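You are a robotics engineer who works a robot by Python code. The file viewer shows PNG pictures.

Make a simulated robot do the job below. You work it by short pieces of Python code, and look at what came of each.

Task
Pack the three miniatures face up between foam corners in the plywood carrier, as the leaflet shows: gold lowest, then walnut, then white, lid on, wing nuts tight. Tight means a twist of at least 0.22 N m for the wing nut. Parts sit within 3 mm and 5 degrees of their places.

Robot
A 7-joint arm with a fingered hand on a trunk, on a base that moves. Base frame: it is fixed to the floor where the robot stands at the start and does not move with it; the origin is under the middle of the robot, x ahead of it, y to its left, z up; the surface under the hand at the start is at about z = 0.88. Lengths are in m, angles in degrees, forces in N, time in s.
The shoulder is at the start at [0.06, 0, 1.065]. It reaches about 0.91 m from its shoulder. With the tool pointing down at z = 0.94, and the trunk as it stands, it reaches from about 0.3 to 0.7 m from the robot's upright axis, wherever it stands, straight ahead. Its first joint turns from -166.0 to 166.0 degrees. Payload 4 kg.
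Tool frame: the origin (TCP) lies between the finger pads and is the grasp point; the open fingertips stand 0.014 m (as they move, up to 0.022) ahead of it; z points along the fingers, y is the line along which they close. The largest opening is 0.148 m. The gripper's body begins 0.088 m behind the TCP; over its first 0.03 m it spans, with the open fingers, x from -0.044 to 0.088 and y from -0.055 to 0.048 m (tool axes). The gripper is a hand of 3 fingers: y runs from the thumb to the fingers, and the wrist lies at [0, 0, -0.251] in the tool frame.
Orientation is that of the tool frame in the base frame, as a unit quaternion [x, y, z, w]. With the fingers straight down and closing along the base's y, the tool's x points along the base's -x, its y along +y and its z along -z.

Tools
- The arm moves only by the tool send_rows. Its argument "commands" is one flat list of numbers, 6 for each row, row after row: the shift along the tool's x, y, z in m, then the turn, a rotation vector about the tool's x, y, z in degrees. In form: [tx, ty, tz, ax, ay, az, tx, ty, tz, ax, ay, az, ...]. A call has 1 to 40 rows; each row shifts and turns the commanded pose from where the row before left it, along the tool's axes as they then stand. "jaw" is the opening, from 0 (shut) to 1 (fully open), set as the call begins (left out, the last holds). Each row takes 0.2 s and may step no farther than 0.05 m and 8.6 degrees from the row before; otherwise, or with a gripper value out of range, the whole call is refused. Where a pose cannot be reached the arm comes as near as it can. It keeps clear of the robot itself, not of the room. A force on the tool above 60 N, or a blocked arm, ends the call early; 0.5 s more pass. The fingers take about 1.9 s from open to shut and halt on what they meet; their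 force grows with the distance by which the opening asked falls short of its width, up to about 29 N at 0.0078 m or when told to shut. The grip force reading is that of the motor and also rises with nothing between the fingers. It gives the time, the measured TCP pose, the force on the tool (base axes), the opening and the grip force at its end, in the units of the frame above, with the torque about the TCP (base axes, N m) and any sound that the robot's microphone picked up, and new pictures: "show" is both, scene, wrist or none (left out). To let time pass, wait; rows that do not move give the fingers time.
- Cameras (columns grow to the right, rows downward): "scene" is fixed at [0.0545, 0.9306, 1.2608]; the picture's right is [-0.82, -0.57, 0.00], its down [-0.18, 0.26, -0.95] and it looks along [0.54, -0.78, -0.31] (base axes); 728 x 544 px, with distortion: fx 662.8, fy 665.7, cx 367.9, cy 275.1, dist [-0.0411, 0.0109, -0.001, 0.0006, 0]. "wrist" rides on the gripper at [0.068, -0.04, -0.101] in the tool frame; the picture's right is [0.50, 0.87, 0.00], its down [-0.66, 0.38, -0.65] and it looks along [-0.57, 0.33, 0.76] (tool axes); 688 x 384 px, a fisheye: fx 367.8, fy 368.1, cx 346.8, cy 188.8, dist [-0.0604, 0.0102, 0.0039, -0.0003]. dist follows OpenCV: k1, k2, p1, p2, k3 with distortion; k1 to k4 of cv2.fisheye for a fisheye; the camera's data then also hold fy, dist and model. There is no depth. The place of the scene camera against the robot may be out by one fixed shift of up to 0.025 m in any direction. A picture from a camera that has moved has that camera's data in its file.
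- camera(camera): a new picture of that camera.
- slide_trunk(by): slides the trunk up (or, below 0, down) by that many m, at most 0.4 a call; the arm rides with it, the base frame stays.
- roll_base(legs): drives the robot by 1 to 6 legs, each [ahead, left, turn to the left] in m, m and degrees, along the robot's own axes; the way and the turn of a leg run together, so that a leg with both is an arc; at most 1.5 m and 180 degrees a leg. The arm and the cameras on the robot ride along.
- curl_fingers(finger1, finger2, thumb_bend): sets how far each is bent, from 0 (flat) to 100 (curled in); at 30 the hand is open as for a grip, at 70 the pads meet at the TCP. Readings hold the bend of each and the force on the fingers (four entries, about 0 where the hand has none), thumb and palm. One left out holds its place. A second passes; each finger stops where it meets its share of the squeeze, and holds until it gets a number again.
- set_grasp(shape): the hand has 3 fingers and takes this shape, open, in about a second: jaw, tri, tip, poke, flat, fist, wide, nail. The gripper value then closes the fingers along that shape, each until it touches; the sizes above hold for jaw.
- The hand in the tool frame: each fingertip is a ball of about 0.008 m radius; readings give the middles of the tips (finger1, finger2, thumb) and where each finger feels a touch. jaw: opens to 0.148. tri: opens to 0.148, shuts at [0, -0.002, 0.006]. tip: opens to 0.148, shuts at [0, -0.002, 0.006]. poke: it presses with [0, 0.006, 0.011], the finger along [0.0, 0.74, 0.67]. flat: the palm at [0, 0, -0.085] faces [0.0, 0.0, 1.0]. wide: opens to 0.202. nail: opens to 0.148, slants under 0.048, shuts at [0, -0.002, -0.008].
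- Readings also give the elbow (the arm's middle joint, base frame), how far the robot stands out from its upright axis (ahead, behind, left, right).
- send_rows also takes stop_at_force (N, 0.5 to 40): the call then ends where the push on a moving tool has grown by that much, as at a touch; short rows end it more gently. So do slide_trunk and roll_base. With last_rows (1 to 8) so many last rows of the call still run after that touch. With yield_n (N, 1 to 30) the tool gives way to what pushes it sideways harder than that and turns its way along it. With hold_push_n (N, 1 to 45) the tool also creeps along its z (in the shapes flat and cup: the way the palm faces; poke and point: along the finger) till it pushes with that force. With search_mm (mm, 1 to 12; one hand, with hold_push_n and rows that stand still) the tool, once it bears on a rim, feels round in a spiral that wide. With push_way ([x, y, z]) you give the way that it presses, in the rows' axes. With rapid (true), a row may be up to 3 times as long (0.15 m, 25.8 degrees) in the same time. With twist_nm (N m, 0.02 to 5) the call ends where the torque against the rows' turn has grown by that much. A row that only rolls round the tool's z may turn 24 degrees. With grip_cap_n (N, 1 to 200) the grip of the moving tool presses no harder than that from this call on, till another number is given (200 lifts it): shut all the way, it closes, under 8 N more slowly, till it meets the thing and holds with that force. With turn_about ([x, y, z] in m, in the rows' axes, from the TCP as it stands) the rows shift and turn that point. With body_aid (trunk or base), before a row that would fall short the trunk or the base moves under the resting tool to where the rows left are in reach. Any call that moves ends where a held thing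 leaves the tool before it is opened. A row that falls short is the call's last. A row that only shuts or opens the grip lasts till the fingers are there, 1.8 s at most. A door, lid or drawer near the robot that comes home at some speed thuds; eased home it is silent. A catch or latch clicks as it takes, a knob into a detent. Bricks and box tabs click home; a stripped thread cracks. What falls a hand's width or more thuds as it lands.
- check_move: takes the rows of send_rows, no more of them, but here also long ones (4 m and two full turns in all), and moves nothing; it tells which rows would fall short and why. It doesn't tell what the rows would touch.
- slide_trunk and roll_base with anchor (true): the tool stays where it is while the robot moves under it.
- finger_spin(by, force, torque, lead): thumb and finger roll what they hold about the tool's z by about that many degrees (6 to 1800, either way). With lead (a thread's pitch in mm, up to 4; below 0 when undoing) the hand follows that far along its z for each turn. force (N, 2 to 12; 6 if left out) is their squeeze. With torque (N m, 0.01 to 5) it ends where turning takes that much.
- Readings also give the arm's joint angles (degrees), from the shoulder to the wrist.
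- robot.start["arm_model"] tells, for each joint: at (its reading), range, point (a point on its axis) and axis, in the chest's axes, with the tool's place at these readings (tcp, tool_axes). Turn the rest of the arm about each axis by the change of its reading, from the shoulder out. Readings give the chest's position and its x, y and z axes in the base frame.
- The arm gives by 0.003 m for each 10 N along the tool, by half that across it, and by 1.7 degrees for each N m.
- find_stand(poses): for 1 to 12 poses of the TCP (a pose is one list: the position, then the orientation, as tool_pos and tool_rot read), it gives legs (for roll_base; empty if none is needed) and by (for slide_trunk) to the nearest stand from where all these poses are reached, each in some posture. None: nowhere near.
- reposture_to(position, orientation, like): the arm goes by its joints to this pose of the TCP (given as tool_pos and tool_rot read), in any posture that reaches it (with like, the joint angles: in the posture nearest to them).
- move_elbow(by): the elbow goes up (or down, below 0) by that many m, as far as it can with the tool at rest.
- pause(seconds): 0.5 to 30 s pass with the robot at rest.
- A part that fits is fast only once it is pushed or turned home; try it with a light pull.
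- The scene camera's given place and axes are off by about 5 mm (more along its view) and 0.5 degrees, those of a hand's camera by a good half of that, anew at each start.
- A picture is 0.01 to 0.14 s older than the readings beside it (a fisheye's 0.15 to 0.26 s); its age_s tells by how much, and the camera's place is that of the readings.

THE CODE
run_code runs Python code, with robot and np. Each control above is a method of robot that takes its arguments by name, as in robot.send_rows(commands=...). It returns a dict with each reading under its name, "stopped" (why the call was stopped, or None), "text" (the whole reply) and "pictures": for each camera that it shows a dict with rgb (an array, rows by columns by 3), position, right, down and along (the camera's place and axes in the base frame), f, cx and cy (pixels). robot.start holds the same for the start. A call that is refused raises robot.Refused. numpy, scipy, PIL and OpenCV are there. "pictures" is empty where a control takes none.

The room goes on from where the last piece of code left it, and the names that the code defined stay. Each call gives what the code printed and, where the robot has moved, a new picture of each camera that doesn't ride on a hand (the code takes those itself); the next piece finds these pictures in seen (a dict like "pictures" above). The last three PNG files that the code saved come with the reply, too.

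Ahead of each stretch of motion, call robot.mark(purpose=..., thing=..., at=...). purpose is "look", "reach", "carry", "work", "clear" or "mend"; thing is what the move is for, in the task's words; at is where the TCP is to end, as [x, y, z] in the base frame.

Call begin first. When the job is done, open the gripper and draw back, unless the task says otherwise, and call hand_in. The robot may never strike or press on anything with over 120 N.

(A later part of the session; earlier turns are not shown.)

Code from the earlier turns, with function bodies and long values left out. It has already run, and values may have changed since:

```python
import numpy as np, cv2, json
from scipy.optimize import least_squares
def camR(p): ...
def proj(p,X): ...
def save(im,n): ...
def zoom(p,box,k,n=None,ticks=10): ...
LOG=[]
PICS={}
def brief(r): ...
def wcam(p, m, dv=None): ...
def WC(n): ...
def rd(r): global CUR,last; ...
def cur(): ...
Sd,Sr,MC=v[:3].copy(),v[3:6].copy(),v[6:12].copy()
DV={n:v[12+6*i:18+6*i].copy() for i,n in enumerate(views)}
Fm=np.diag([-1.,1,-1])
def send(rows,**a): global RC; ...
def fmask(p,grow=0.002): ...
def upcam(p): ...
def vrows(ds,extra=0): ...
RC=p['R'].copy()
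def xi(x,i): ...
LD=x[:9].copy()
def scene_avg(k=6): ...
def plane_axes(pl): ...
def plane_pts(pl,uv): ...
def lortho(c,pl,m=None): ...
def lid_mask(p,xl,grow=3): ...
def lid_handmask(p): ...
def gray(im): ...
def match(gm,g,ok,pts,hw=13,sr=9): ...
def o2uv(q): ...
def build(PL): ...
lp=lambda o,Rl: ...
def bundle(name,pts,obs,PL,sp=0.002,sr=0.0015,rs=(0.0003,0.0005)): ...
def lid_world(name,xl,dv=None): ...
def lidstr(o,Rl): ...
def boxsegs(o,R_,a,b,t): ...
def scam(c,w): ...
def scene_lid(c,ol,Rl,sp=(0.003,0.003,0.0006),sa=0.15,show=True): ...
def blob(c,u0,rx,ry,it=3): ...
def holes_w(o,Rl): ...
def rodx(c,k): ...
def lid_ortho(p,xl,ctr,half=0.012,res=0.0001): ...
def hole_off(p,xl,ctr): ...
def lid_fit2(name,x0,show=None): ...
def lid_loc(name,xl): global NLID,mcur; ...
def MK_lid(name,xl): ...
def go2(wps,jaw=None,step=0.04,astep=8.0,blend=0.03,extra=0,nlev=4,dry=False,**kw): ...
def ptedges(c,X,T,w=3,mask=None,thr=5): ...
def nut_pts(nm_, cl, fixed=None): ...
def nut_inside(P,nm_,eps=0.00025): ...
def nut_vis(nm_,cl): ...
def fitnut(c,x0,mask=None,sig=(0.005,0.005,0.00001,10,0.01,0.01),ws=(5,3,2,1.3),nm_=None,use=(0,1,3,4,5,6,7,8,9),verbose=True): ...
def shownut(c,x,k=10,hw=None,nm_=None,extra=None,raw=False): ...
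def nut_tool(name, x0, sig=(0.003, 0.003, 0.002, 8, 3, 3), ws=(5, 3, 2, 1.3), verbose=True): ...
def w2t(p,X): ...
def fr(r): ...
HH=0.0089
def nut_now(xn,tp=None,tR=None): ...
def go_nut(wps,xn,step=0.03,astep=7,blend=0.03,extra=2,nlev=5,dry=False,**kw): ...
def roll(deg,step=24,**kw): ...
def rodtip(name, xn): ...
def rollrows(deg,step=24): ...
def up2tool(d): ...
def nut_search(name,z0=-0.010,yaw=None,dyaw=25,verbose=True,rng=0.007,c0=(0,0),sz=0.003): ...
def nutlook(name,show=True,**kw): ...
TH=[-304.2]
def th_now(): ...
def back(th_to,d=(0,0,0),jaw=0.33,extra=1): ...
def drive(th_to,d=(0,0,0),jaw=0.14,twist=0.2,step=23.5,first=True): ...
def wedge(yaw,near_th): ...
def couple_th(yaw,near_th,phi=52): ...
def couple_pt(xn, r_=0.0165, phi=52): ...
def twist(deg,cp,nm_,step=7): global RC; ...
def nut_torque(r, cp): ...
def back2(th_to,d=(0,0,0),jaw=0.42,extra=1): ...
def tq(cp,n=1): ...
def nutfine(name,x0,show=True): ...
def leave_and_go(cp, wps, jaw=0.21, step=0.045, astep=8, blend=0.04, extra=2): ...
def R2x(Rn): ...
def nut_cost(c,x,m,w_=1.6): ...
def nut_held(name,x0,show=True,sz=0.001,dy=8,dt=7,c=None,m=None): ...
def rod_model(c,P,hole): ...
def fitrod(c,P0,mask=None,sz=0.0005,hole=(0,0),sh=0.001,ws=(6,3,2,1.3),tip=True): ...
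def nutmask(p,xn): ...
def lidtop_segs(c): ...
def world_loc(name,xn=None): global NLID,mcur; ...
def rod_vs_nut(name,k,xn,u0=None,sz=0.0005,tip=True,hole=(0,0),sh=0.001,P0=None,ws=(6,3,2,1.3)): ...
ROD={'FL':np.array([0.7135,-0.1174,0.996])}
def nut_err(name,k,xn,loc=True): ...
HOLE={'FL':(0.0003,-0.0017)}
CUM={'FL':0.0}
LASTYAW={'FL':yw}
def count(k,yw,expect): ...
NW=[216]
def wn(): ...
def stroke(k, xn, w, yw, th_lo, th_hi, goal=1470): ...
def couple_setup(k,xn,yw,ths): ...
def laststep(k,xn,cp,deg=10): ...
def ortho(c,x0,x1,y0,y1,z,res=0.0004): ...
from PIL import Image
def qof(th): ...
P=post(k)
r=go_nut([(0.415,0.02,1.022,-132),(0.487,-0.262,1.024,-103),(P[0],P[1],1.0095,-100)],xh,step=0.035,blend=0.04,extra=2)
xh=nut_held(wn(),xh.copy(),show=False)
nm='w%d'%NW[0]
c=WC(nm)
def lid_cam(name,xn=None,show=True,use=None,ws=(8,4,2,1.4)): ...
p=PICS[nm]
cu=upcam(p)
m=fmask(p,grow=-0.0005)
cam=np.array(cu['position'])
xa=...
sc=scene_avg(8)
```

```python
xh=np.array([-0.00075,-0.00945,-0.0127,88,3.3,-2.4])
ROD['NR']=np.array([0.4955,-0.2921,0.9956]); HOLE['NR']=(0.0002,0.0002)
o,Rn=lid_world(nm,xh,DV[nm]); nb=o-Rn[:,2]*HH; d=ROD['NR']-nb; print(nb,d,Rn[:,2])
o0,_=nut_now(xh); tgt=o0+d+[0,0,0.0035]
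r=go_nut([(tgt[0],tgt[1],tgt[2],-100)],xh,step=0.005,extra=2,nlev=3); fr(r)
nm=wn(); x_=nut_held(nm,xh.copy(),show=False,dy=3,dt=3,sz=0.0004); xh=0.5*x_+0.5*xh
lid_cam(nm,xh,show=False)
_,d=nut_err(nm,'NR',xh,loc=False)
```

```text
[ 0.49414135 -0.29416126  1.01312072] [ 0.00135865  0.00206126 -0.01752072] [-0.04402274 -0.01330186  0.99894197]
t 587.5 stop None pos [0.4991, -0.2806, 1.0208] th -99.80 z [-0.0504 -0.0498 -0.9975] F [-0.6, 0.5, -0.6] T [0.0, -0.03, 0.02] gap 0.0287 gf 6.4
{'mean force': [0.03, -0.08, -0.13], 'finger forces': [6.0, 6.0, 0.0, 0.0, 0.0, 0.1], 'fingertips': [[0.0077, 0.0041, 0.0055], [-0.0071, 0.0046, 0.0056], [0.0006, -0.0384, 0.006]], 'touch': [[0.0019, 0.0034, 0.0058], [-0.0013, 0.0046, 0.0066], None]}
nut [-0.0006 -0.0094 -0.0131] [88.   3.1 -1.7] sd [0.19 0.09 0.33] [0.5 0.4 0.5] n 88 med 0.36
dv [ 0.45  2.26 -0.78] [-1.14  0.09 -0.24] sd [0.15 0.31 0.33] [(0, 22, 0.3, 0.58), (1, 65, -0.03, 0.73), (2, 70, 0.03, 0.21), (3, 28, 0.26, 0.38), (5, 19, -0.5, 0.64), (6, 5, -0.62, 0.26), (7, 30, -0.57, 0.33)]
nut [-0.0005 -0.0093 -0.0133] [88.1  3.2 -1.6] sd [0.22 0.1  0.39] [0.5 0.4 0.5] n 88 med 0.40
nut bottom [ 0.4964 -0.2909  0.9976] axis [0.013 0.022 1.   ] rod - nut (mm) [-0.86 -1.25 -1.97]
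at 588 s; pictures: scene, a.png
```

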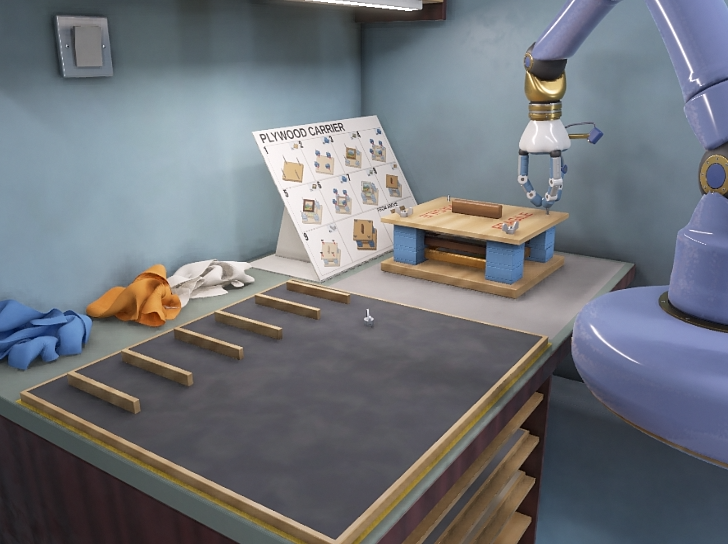

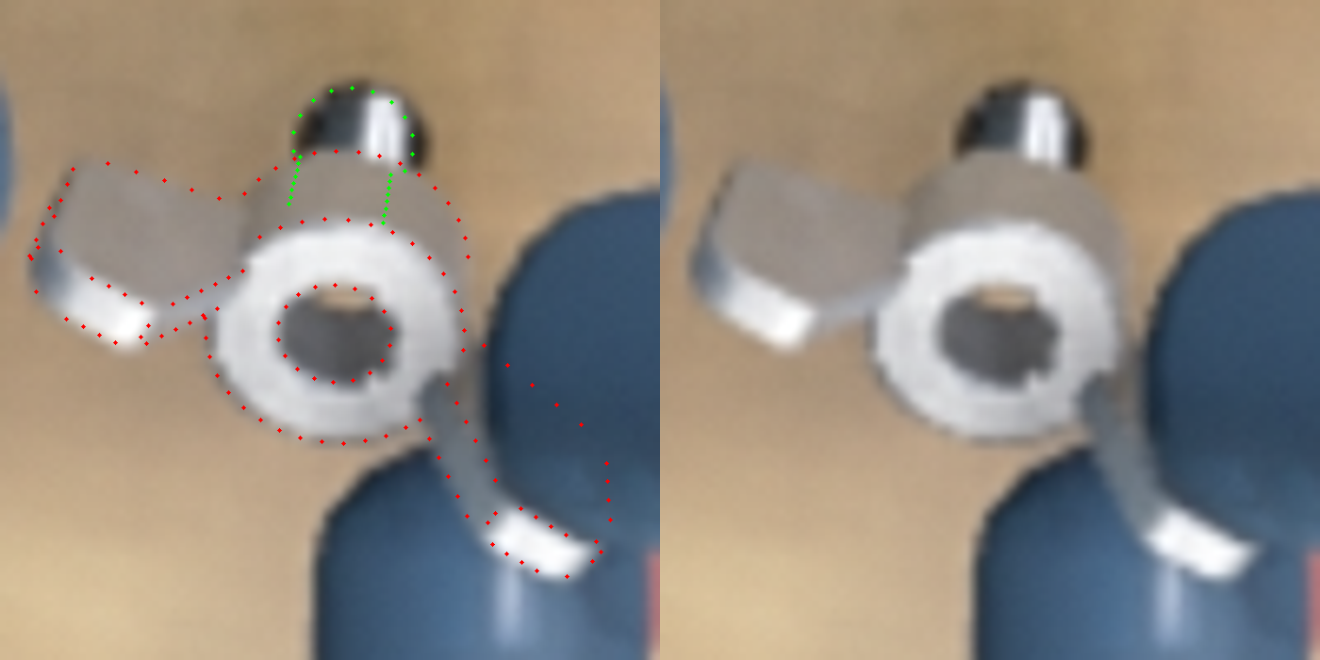

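```python
lid_cam(nm,xh,show=True,ws=(5,3,2,1.4,1.2),use=(0,1,2,3,5,7))
_,d=nut_err(nm,'NR',xh,loc=False)
```

```text
dv [ 0.41 -2.41 -2.52] [ 0.26 -0.06  0.08] sd [0.1  0.18 0.23] [(0, 22, 0.03, 0.19), (1, 63, -0.03, 0.36), (2, 71, 0.0, 0.23), (3, 30, 0.04, 0.45), (4, 20, -0.05, 0.62), (5, 30, -0.04, 0.16)]
nut [-0.0005 -0.0093 -0.0133] [88.1  3.2 -1.6] sd [0.22 0.1  0.39] [0.5 0.4 0.5] n 88 med 0.40
nut bottom [ 0.4966 -0.2919  0.9964] axis [ 0.01  -0.003  1.   ] rod - nut (mm) [-1.1  -0.16 -0.76]
at 588 s; pictures: b.png, a.png
```

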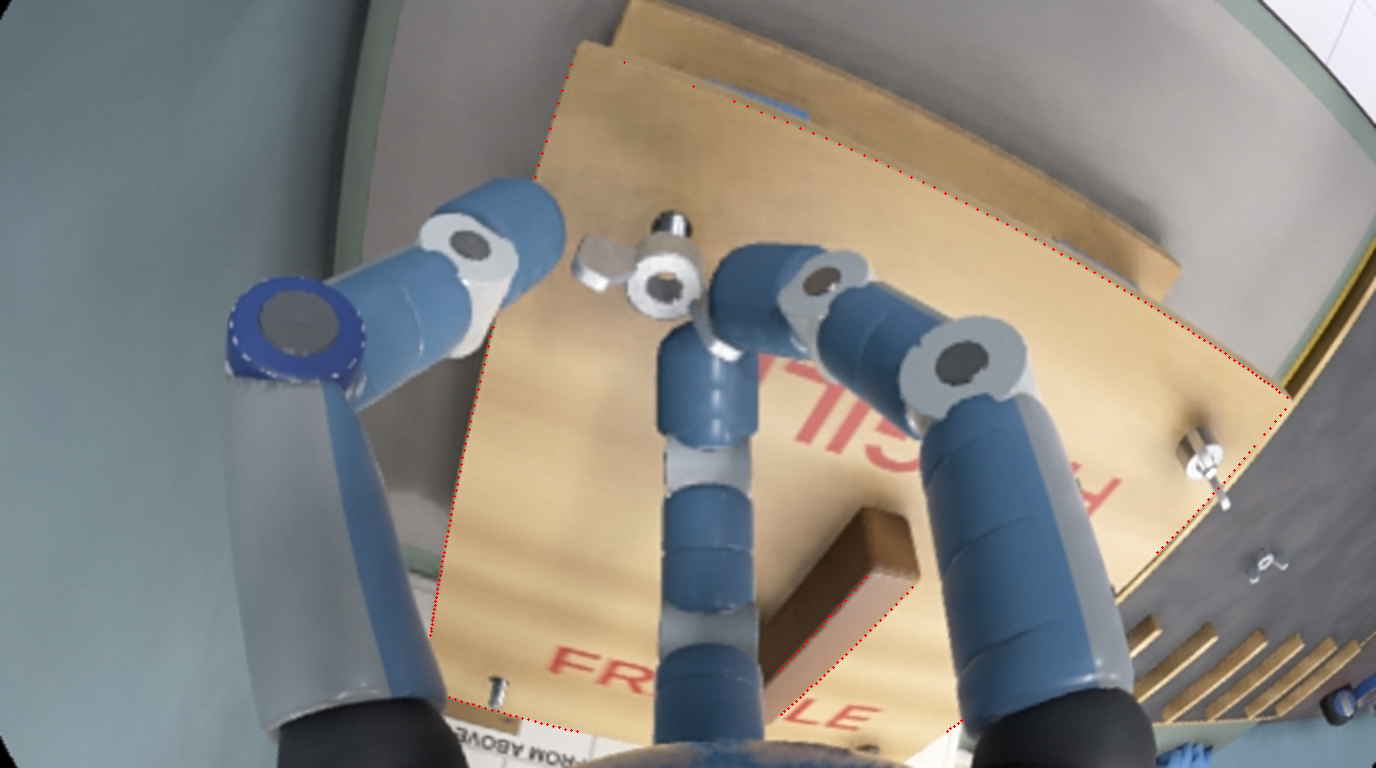

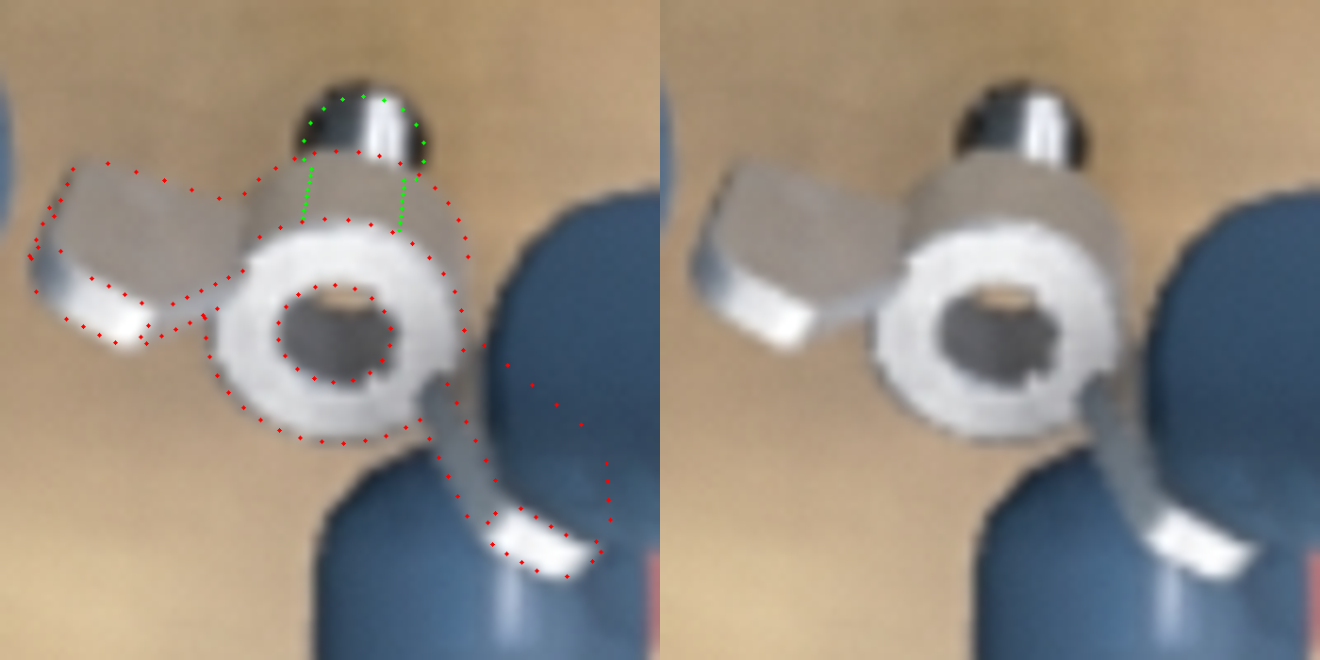

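```python
r=send(vrows([(-0.0013,-0.0002,0),(0,0,-0.002),(0,0,-0.002),(0,0,-0.002)],extra=2),stop_at_force=3); brief(r); fr(r)
nm=wn(); x_=nut_held(nm,xh.copy(),show=False); lid_cam(nm,x_,show=False,ws=(5,3,2,1.4,1.2),use=(0,1,2,3,5,7))
_,d=nut_err(nm,'NR',x_,loc=False)
```

```text
t 588.9 stop None pos [0.4967, -0.2807, 1.0129] th -99.80 z [-0.0504 -0.0498 -0.9975] F [-0.9, 0.1, 0.2] T [-0.02, -0.01, 0.02] gap 0.0285 gf 5.2
{'mean force': [0.14, -0.19, -0.18], 'finger forces': [5.1, 4.9, 0.1, 0.1, 0.1, 0.0], 'fingertips': [[0.0063, 0.0039, 0.0062], [-0.0055, 0.0036, 0.0046], [0.0006, -0.0384, 0.006]], 'touch': [[0.0017, 0.0044, 0.0051], [-0.0009, 0.0041, 0.0044], None]}
nut [ 0.0003 -0.009  -0.0145] [88.7  3.6 -1.8] sd [0.28 0.14 0.5 ] [0.5 0.4 0.5] n 86 med 0.32
dv [1.02 0.69 2.22] [-0.47  0.21 -0.07] sd [0.13 0.29 0.34] [(0, 15, 0.09, 0.38), (1, 56, -0.02, 0.45), (2, 70, 0.03, 0.17), (3, 27, 0.13, 0.32), (4, 15, -0.19, 0.45), (5, 28, -0.37, 0.42)]
nut [ 0.0005 -0.0089 -0.0148] [88.8  3.7 -1.7] sd [0.22 0.11 0.37] [0.5 0.4 0.5] n 87 med 0.35
nut bottom [ 0.496  -0.2905  0.9905] axis [0.014 0.003 1.   ] rod - nut (mm) [-0.54 -1.55  5.06]
at 589 s; pictures: scene, a.png
```

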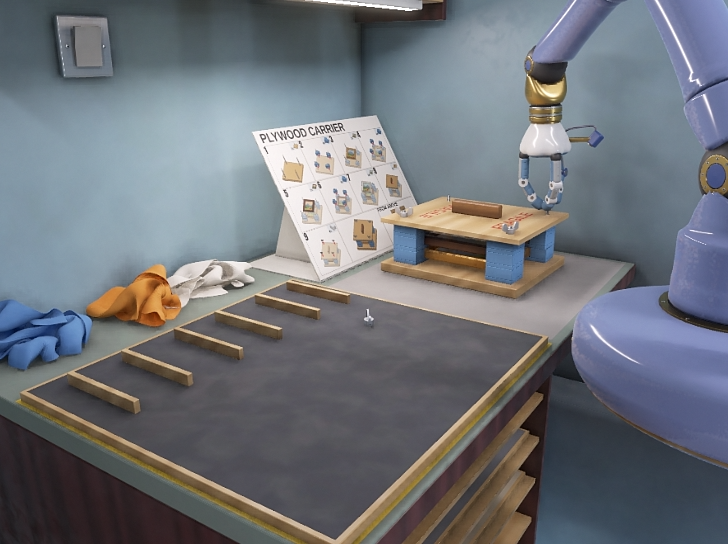

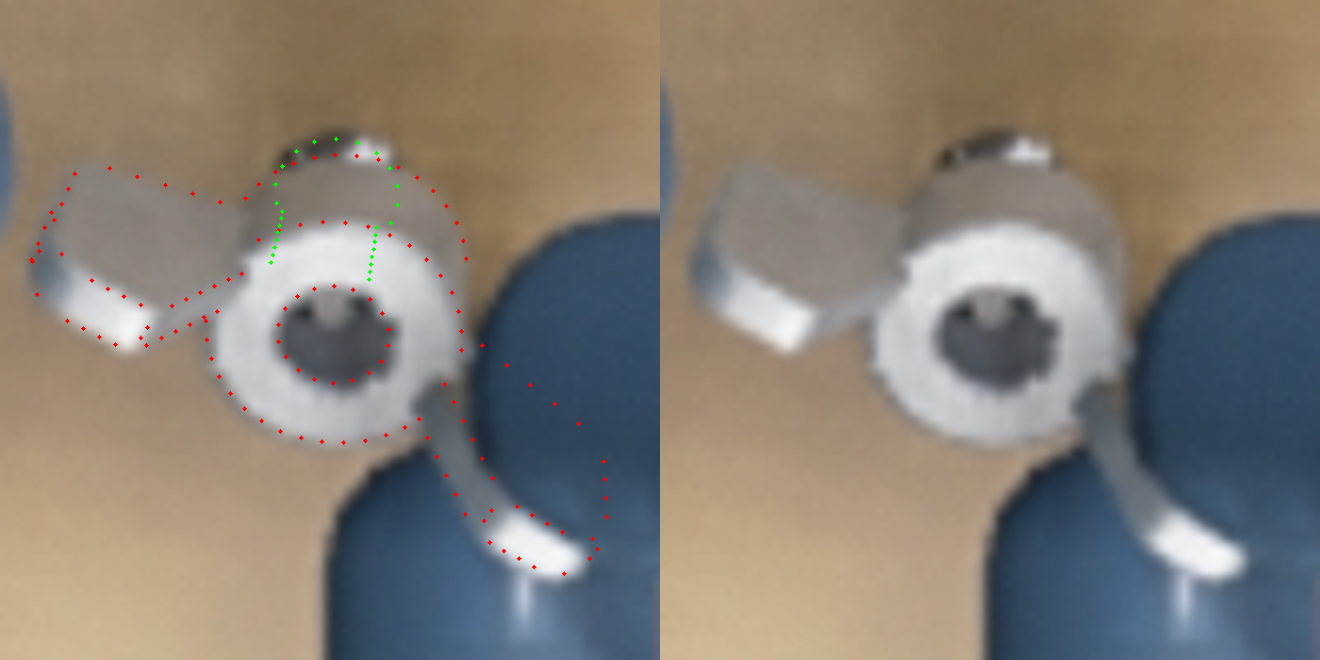

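```python
r=send(vrows([(0,-0.0004,-0.0015),(0,0,-0.001)],extra=1),stop_at_force=3); brief(r); fr(r)
r=send([0.0]*6,jaw=0.42); brief(r); fr(r)
nm=wn(); x_=nut_held(nm,x_.copy(),show=False); lid_cam(nm,x_,show=False,ws=(5,3,2,1.4,1.2),use=(0,1,2,3,5,7))
xh2,d=nut_err(nm,'NR',x_,loc=False); print(rodtip(nm,xh2))
```

```text
t 589.7 stop None pos [0.4983, -0.2809, 1.0122] th -99.92 z [-0.0505 -0.0497 -0.9975] F [0.7, 0.0, 0.1] T [-0.01, 0.02, -0.01] gap 0.0285 gf 4.6
{'mean force': None, 'finger forces': [5.0, 5.0, 0.0, 0.1, 0.0, 0.1], 'fingertips': [[0.0063, 0.0039, 0.0062], [-0.0055, 0.0036, 0.0046], [0.0006, -0.0384, 0.006]], 'touch': [[0.0017, 0.0039, 0.0052], [-0.0013, 0.0038, 0.0041], None]}
t 590.4 stop None pos [0.4983, -0.2809, 1.0122] th -99.92 z [-0.0505 -0.0497 -0.9975] F [0.6, -0.4, -1.1] T [-0.02, 0.01, 0.02] gap 0.0334 gf 0.1
{'mean force': [-0.36, -0.5, -0.13], 'finger forces': [0.2, 0.2, 0.1, 0.1, 0.1, 0.0], 'fingertips': [[0.0081, 0.0049, 0.0055], [-0.0071, 0.0047, 0.0058], [-0.0005, -0.0407, 0.0061]], 'touch': None}
nut [ 0.0006 -0.0085 -0.0159] [88.   4.8 -0.6] sd [0.25 0.12 0.44] [0.5 0.4 0.5] n 95 med 0.31
dv [ 0.93  0.01 -0.02] [-0.1   0.08  0.02] sd [0.13 0.27 0.32] [(0, 12, 0.03, 0.41), (1, 60, -0.01, 0.37), (2, 68, 0.01, 0.18), (3, 26, 0.03, 0.27), (4, 16, -0.18, 0.58), (5, 28, -0.08, 0.49)]
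nut [ 0.0006 -0.0084 -0.016 ] [88.1  4.9 -0.6] sd [0.2  0.1  0.35] [0.5 0.4 0.5] n 95 med 0.32
nut bottom [ 0.4964 -0.2906  0.9863] axis [ 0.027 -0.028  0.999] rod - nut (mm) [-0.86 -1.5   9.32]
-0.0011999999999999997
at 590 s; pictures: scene, a.png
```

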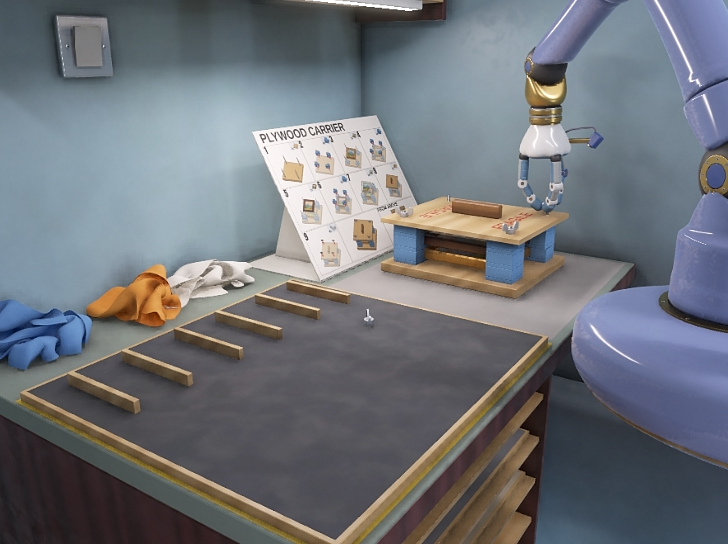

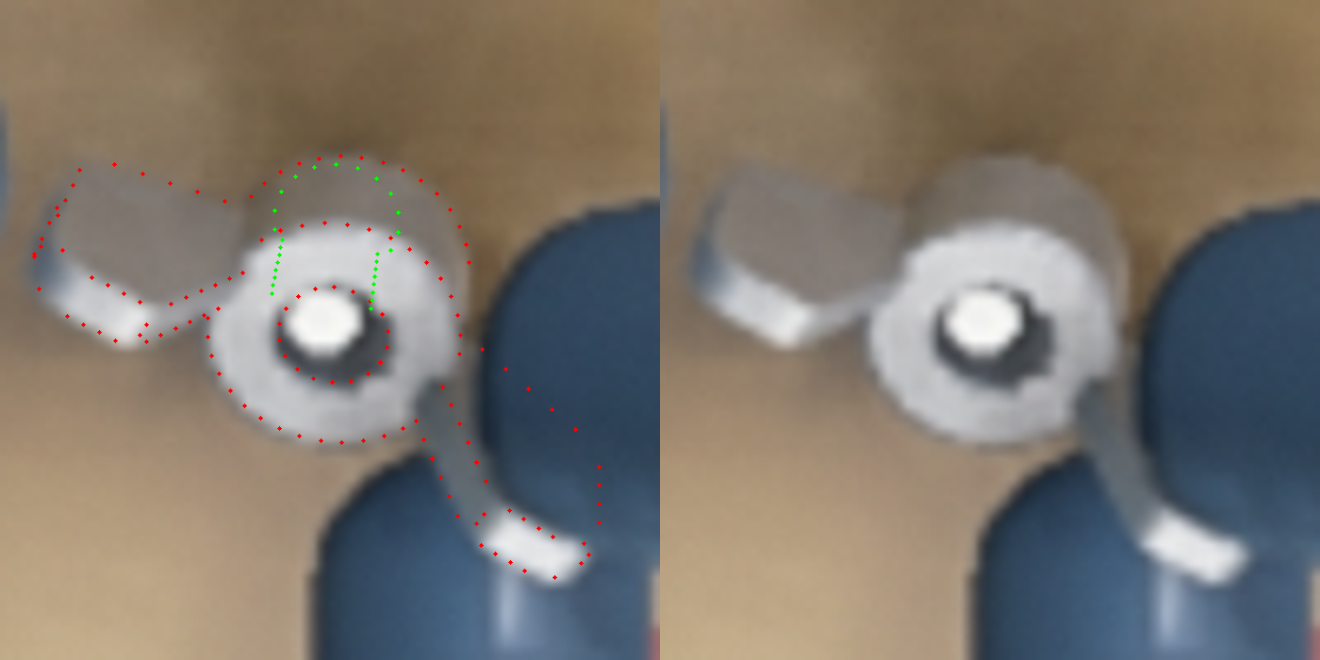

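```python
w=cur()[0]+RC@Fm@xh2[:3]; print(w)
robot.mark(purpose='work',thing='third wing nut',at=[float(w[0]),float(w[1]),float(w[2]+0.009)])
p0=cur()[0]
r=go2([(p0[0]*0.85+w[0]*0.15,p0[1]*0.85+w[1]*0.15,p0[2]-0.0005,-98),(w[0],w[1],w[2]+0.0105,-78)],jaw=0.36,step=0.003,astep=6,blend=0.001,extra=1,nlev=6)
TH[0]=-78; th_now(); fr(r); print(r['joint angles'])
xn,w,yw=nutlook(wn(),yaw=66,dyaw=20,z0=-0.0105)
save(np.array(Image.fromarray(PICS['w%d'%NW[0]]['rgb']).resize((1376,768),Image.LANCZOS)),'b.png')
```

```text
[ 0.49583995 -0.29063542  0.99531657]
t 592.2 stop None pos [0.4966, -0.2892, 1.0055] th -78.07 z [-0.0036 -0.0044 -1.    ] F [0.4, -0.6, -0.3] T [-0.02, 0.0, 0.03] gap 0.0529 gf 0.1
{'mean force': None, 'finger forces': [0.0, 0.0, 0.1, 0.0, 0.1, 0.0], 'fingertips': [[0.0294, 0.018, 0.0063], [-0.0293, 0.0166, 0.0064], [-0.0005, -0.0349, 0.0061]], 'touch': None}
[45.9, 33.4, 3.3, 91.1, -2.5, 55.5, -143.7]
nut [-0.0014  0.0007 -0.0112] [66.4  0.6  0. ] sd [0.29 0.19 0.47] [0.2 0.3 0.3] n 114 med 0.29
w238 world [ 0.4949 -0.2889  0.9948] yaw 78.5 off [-1.6  0.4] tip 0.6
at 592 s; pictures: scene, a.png, b.png
```

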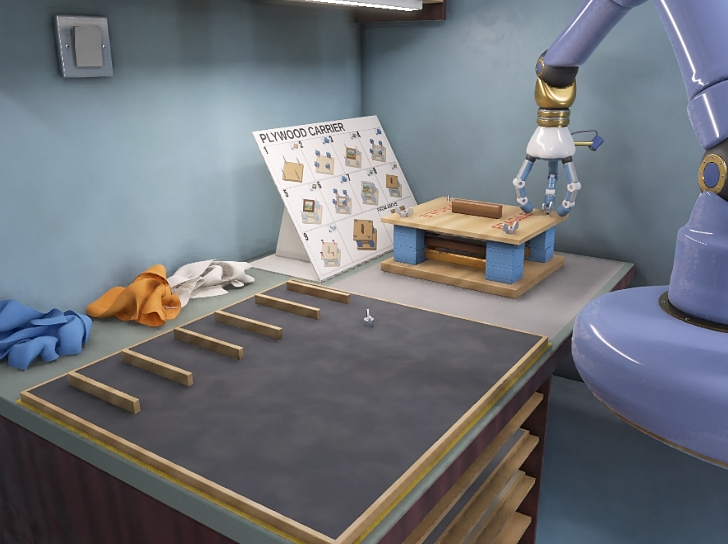

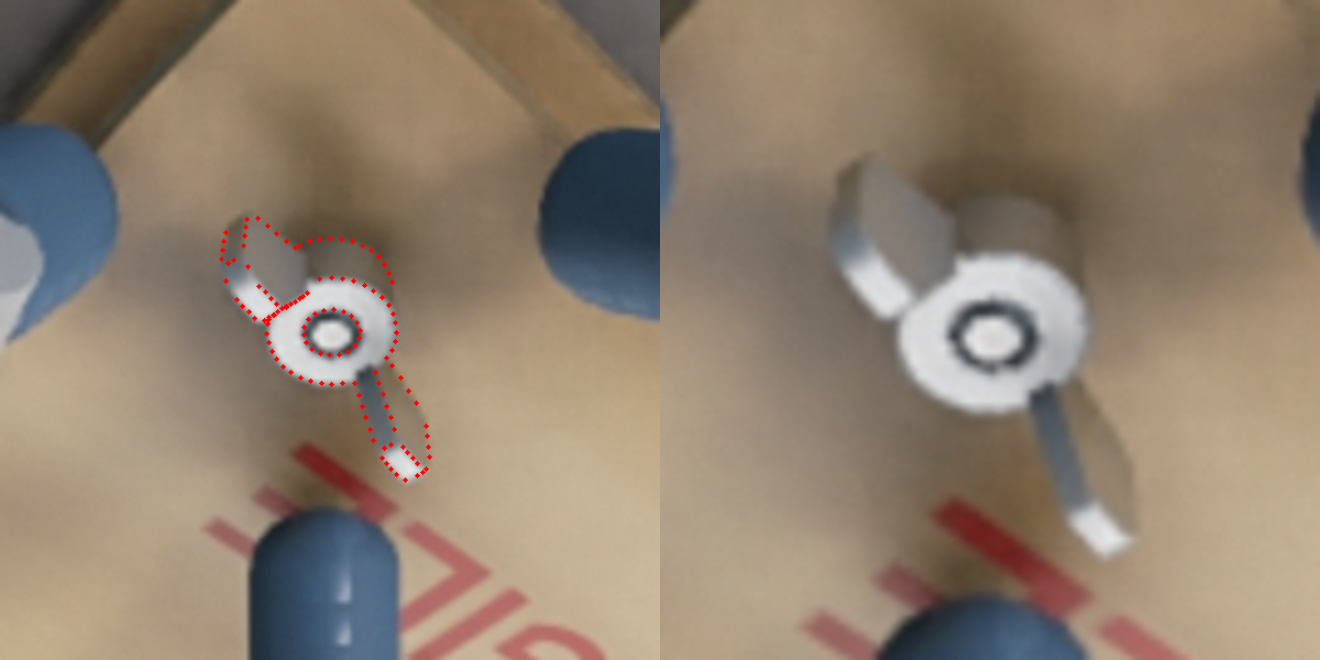

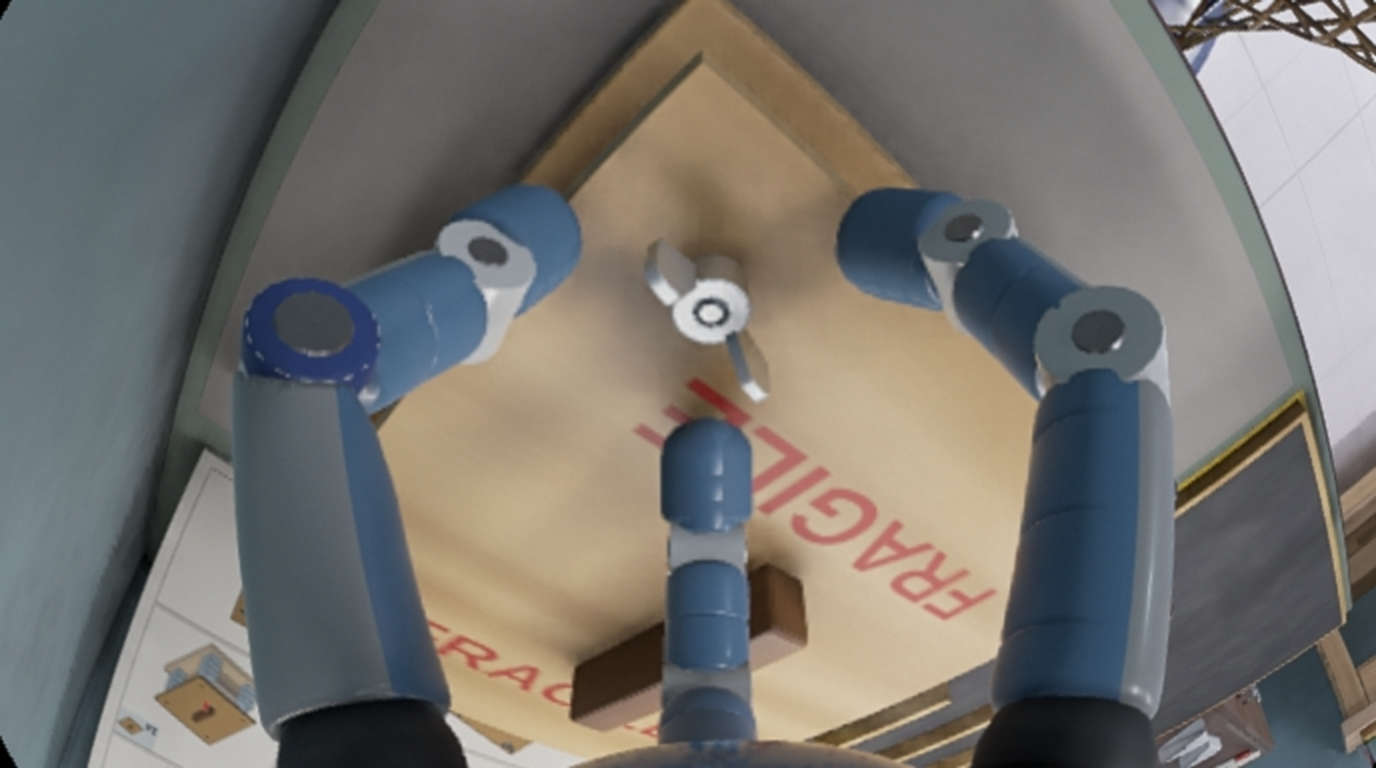

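```python
k='NR'; CUM[k]=0; LASTYAW[k]=yw
p=PICS['w%d'%NW[0]]; off=p['R']@Fm@xn[:3]; th0=th_now()
r=drive(-380,d=(0.7*off[0],0.7*off[1],-0.0015),twist=0.15); fr(r); print(r['joint angles'])
xn,w,yw=nutlook(wn(),yaw=68,dyaw=18,z0=-0.0100); count(k,yw,th0-th_now())
sc=scene_avg(3); save(zoom(sc,(480,60,640,240),6),'c.png')
```

```text
t 595.9 stop None pos [0.4953, -0.2889, 1.0046] th -20.20 z [-0.0033 -0.0023 -1.    ] F [2.2, 0.9, 1.4] T [0.01, -0.01, 0.07] gap 0.0215 gf 0.1
{'mean force': None, 'finger forces': [0.1, 0.0, 0.0, 0.0, 2.2, 0.0], 'fingertips': [[0.0156, 0.0095, 0.0049], [-0.0139, 0.0087, 0.0044], [-0.0003, -0.0201, 0.0055]], 'touch': [None, None, [0.006, -0.0183, 0.0062]]}
[4.1, 49.6, -62.0, 91.5, 46.3, 67.9, 123.9]
nut [-0.0014  0.0028 -0.0111] [78.2  0.4 -0.2] sd [0.31 0.2  0.49] [0.3 0.3 0.3] n 93 med 0.22
w239 world [ 0.4928 -0.2898  0.993 ] yaw 148.0 off [-3.1 -0.4] tip 6.4
turned 290, in all 290
at 596 s; pictures: scene, a.png, c.png
```

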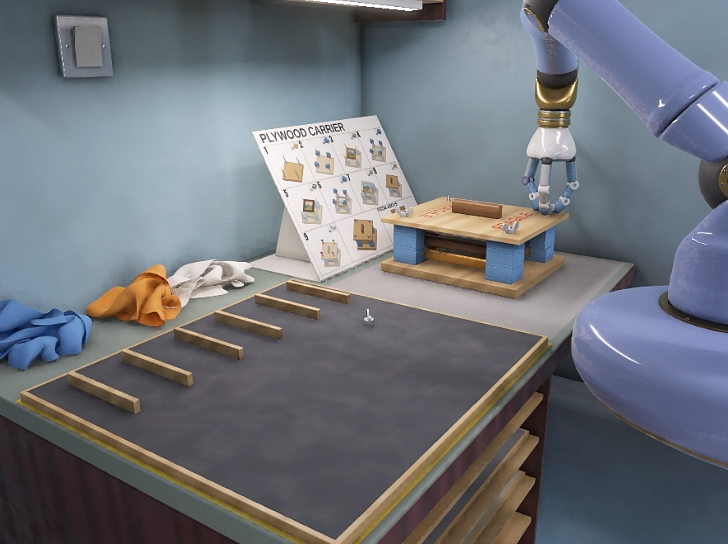

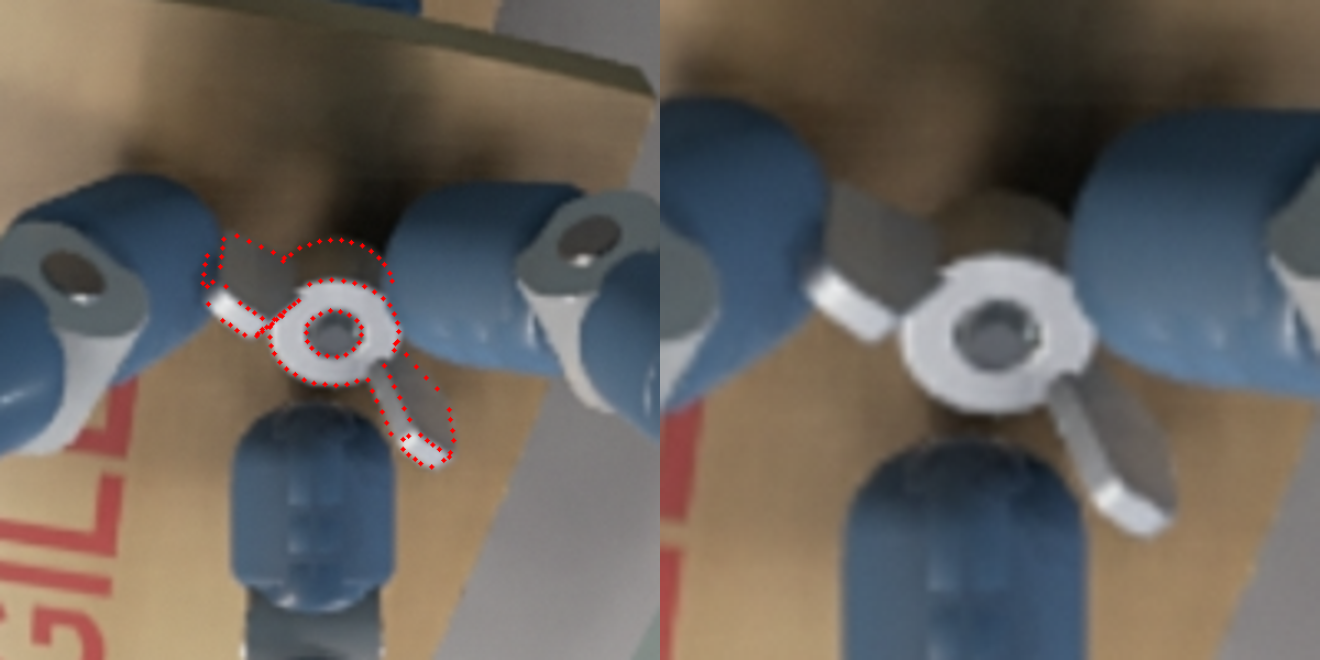

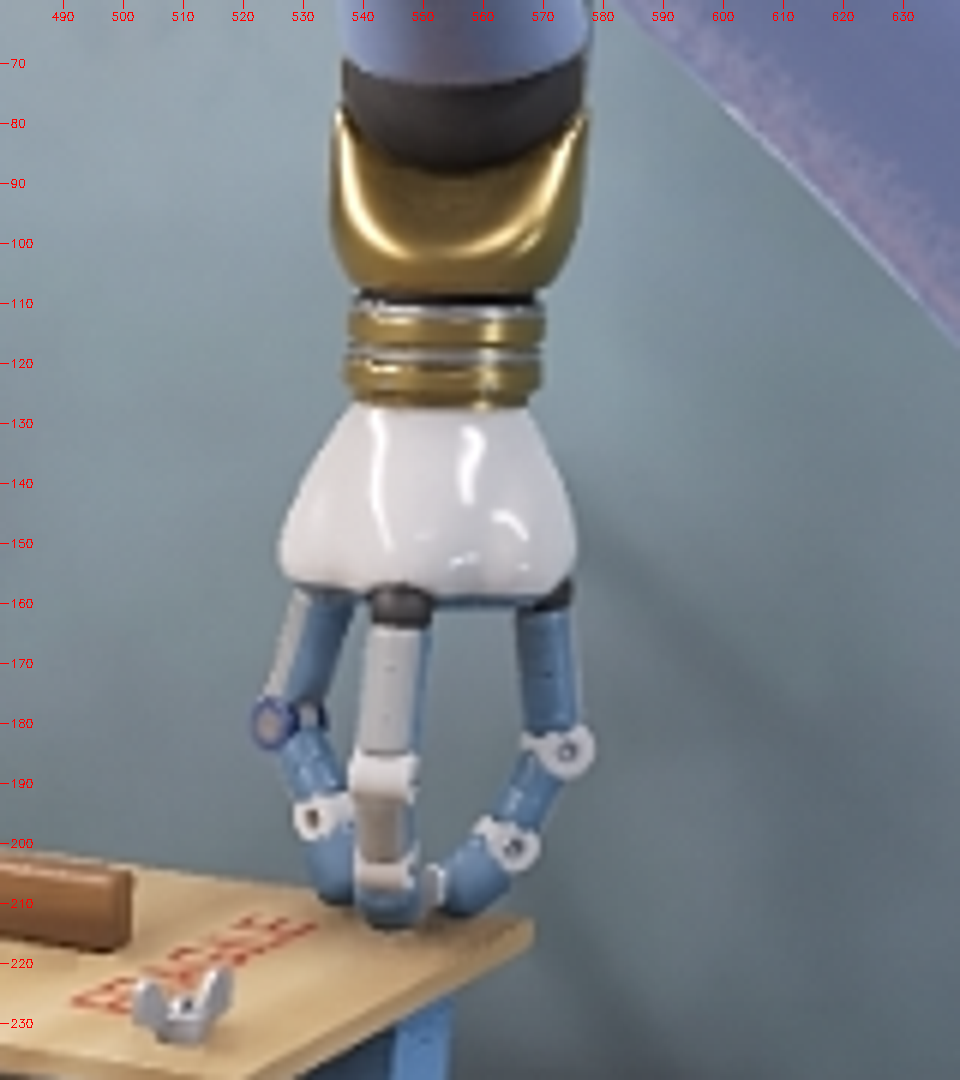

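```python
print([l.get('elbow') for l in LOG[-4:]], last['joints allow a turn about the tool\'s z of'] if 'joints allow a turn about the tool\'s z of' in last else None)
xn,w,yw,ok=stroke('NR',xn,w,yw,-380,-50,goal=1480); print(ok,last['elbow'],[l['joint angles'] for l in LOG[-2:]],[l.get('elbow') for l in LOG[-2:]])
```

```text
[[0.2967, -0.0746, 1.4148], [0.2967, -0.0746, 1.4148], [0.2829, -0.0943, 1.4106], [0.3975, 0.0077, 1.3543]] [60.0, -360.0]
t 599.6 stop None pos [0.4939, -0.2907, 1.0048] th -55.56 z [-0.0069  0.002  -1.    ] F [0.2, -1.0, -0.2] T [0.03, -0.01, -0.02] gap 0.0488 gf 0.0
nut [ 0.001  -0.0001 -0.0085] [112.6  -0.4   0.5] sd [0.18 0.11 0.28] [0.3 0.3 0.3] n 111 med 0.29
w240 world [ 0.4951 -0.288   0.9948] yaw 147.1 off [0.9 0.5] tip 1.4
turned 1, in all 291
orientation resync
t 602.8 stop stopped in row 10: the held thing left the tool; the commanded pose is now the measured one pos [0.4959, -0.2891, 1.0042] th 158.97 z [-0.0016 -0.0011 -1.    ] F [-0.7, -0.3, -0.4] T [-0.02, -0.02, 0.01] gap 0.0212 gf 0.1
t 604.9 stop None pos [0.494, -0.291, 1.0052] th -20.36 z [ 0.0011 -0.0016 -1.    ] F [0.5, -3.1, -0.9] T [-0.02, -0.03, 0.03] gap 0.021 gf 0.0
{'mean force': None, 'finger forces': [2.6, 0.0, 0.0, 0.0, 0.3, 0.1], 'fingertips': [[0.0162, 0.0095, 0.0059], [-0.016, 0.0099, 0.006], [0.0003, -0.0185, 0.006]], 'touch': [[0.0115, 0.0134, 0.0064], None, None]}
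nut [-0.      0.0012 -0.0099] [ 1.216e+02 -0.000e+00  1.000e-01] sd [0.23 0.14 0.35] [0.4 0.4 0.3] n 95 med 0.17
w241 world [ 0.4945 -0.2905  0.995 ] yaw 11.2 off [-1.1  0.4] tip 6.4
turned 316, in all 607
j7 123.7
True [0.397, 0.0036, 1.3544] [[27.0, 35.2, -23.5, 91.6, 15.9, 56.6, -34.5], [4.2, 49.8, -62.2, 91.5, 46.7, 68.0, 123.7]] [[0.3238, -0.0539, 1.4043], [0.397, 0.0036, 1.3544]]
at 605 s; pictures: scene, a.png
```

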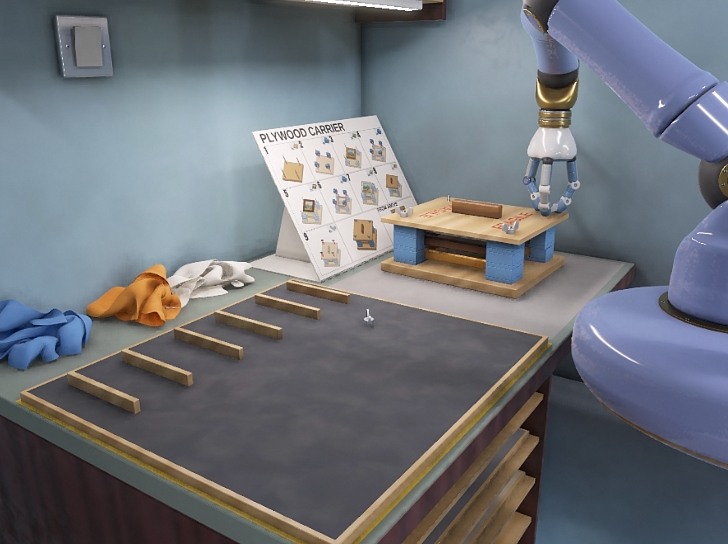

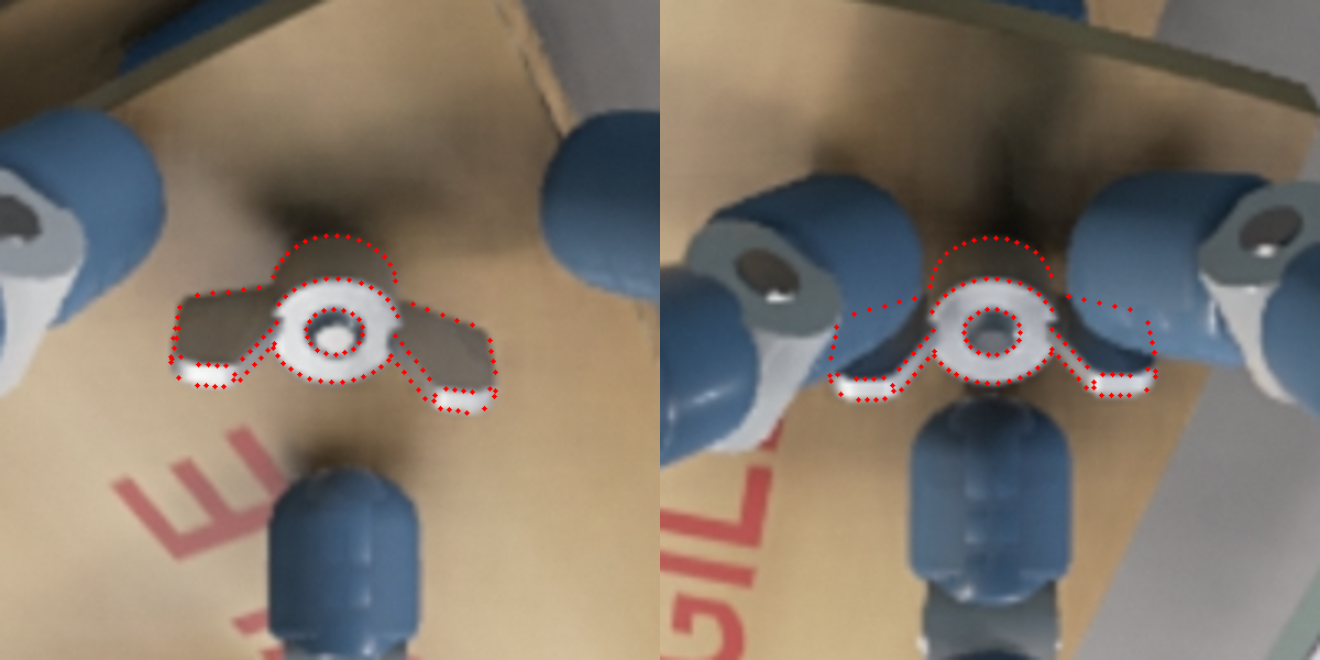

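```python
for i in range(2):
    xn,w,yw,ok=stroke('NR',xn,w,yw,-380,-50,goal=1480); print(ok,[l.get('elbow') for l in LOG[-3:]])
    if not ok: break
```

```text
t 609.2 stop None pos [0.4929, -0.2899, 1.0045] th -72.39 z [ 2.e-03  3.e-04 -1.e+00] F [0.2, 1.0, 0.2] T [-0.01, -0.02, -0.02] gap 0.0498 gf 0.1
nut [ 0.0028 -0.0001 -0.0118] [173.4  -0.7  -0.6] sd [0.33 0.19 0.5 ] [0.2 0.3 0.4] n 110 med 0.34
w242 world [ 0.4953 -0.2887  0.9927] yaw 11.1 off [2.6 0.8] tip 2.1
turned 0, in all 607
orientation resync
t 612.0 stop stopped in row 8: the held thing left the tool; the commanded pose is now the measured one pos [0.4952, -0.287, 1.0054] th -160.53 z [-0.0012 -0.0016 -1.    ] F [-0.2, 0.8, 0.1] T [0.0, -0.02, -0.01] gap 0.0215 gf 0.1
t 614.5 stop None pos [0.4938, -0.2878, 1.0073] th -20.52 z [ 2.8e-03 -5.0e-04 -1.0e+00] F [-0.9, 0.6, 0.4] T [0.04, 0.02, 0.04] gap 0.0215 gf 0.1
{'mean force': None, 'finger forces': [0.1, 0.9, 0.0, 0.0, 0.0, 0.1], 'fingertips': [[0.0154, 0.0099, 0.0067], [-0.0169, 0.0073, 0.0059], [-0.0002, -0.0189, 0.0063]], 'touch': [None, [-0.0154, 0.0024, 0.006], None]}
nut [-0.0019 -0.0004 -0.0119] [184.8  -0.3  -0.5] sd [0.34 0.2  0.56] [0.2 0.3 0.4] n 77 med 0.21
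w243 world [ 0.4941 -0.2895  0.9943] yaw 74.3 off [-0.3 -1.9] tip 6.4
turned 297, in all 904
j7 124.3
True [[0.2816, -0.0986, 1.4093], [0.3088, -0.0701, 1.4071], [0.3963, 0.0049, 1.3559]]
t 618.4 stop None pos [0.4944, -0.2894, 1.0054] th -69.61 z [ 2.e-03  4.e-04 -1.e+00] F [-0.7, -0.6, -0.2] T [0.03, 0.03, 0.02] gap 0.0495 gf 0.1
nut [ 0.0013 -0.0003 -0.0129] [54.6  0.3  0.1] sd [0.33 0.2  0.53] [0.2 0.3 0.3] n 104 med 0.30
w244 world [ 0.4953 -0.2882  0.992 ] yaw 75.0 off [1.3 0.2] tip 3.1
turned -1, in all 903
orientation resync
t 621.6 stop stopped in row 11: the held thing left the tool; the commanded pose is now the measured one pos [0.494, -0.2898, 1.0043] th 123.61 z [ 1.9e-03  6.0e-04 -1.0e+00] F [-1.2, 0.8, -0.2] T [0.02, 0.03, 0.01] gap 0.021 gf 0.0
t 623.5 stop None pos [0.494, -0.2916, 1.0041] th -20.20 z [ 0.0033  0.0023 -1.    ] F [2.3, 0.8, -1.2] T [0.0, -0.02, 0.03] gap 0.0227 gf 0.0
{'mean force': None, 'finger forces': [0.0, 0.1, 0.0, 0.1, 2.2, 0.0], 'fingertips': [[0.0152, 0.0091, 0.0058], [-0.0161, 0.0088, 0.006], [0.0001, -0.0191, 0.0056]], 'touch': [None, None, [0.0054, -0.0172, 0.0057]]}
nut [-0.0001  0.002  -0.0127] [70.2  0.3  0.1] sd [0.31 0.2  0.49] [0.2 0.3 0.3] n 91 med 0.22
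w245 world [ 0.493  -0.289   0.9904] yaw 140.0 off [-1.9  0.7] tip 6.4
turned 295, in all 1199
j7 124.5
True [[0.276, -0.1013, 1.4094], [0.3308, -0.0486, 1.401], [0.393, -0.0005, 1.3591]]
at 624 s; pictures: scene, a.png
```

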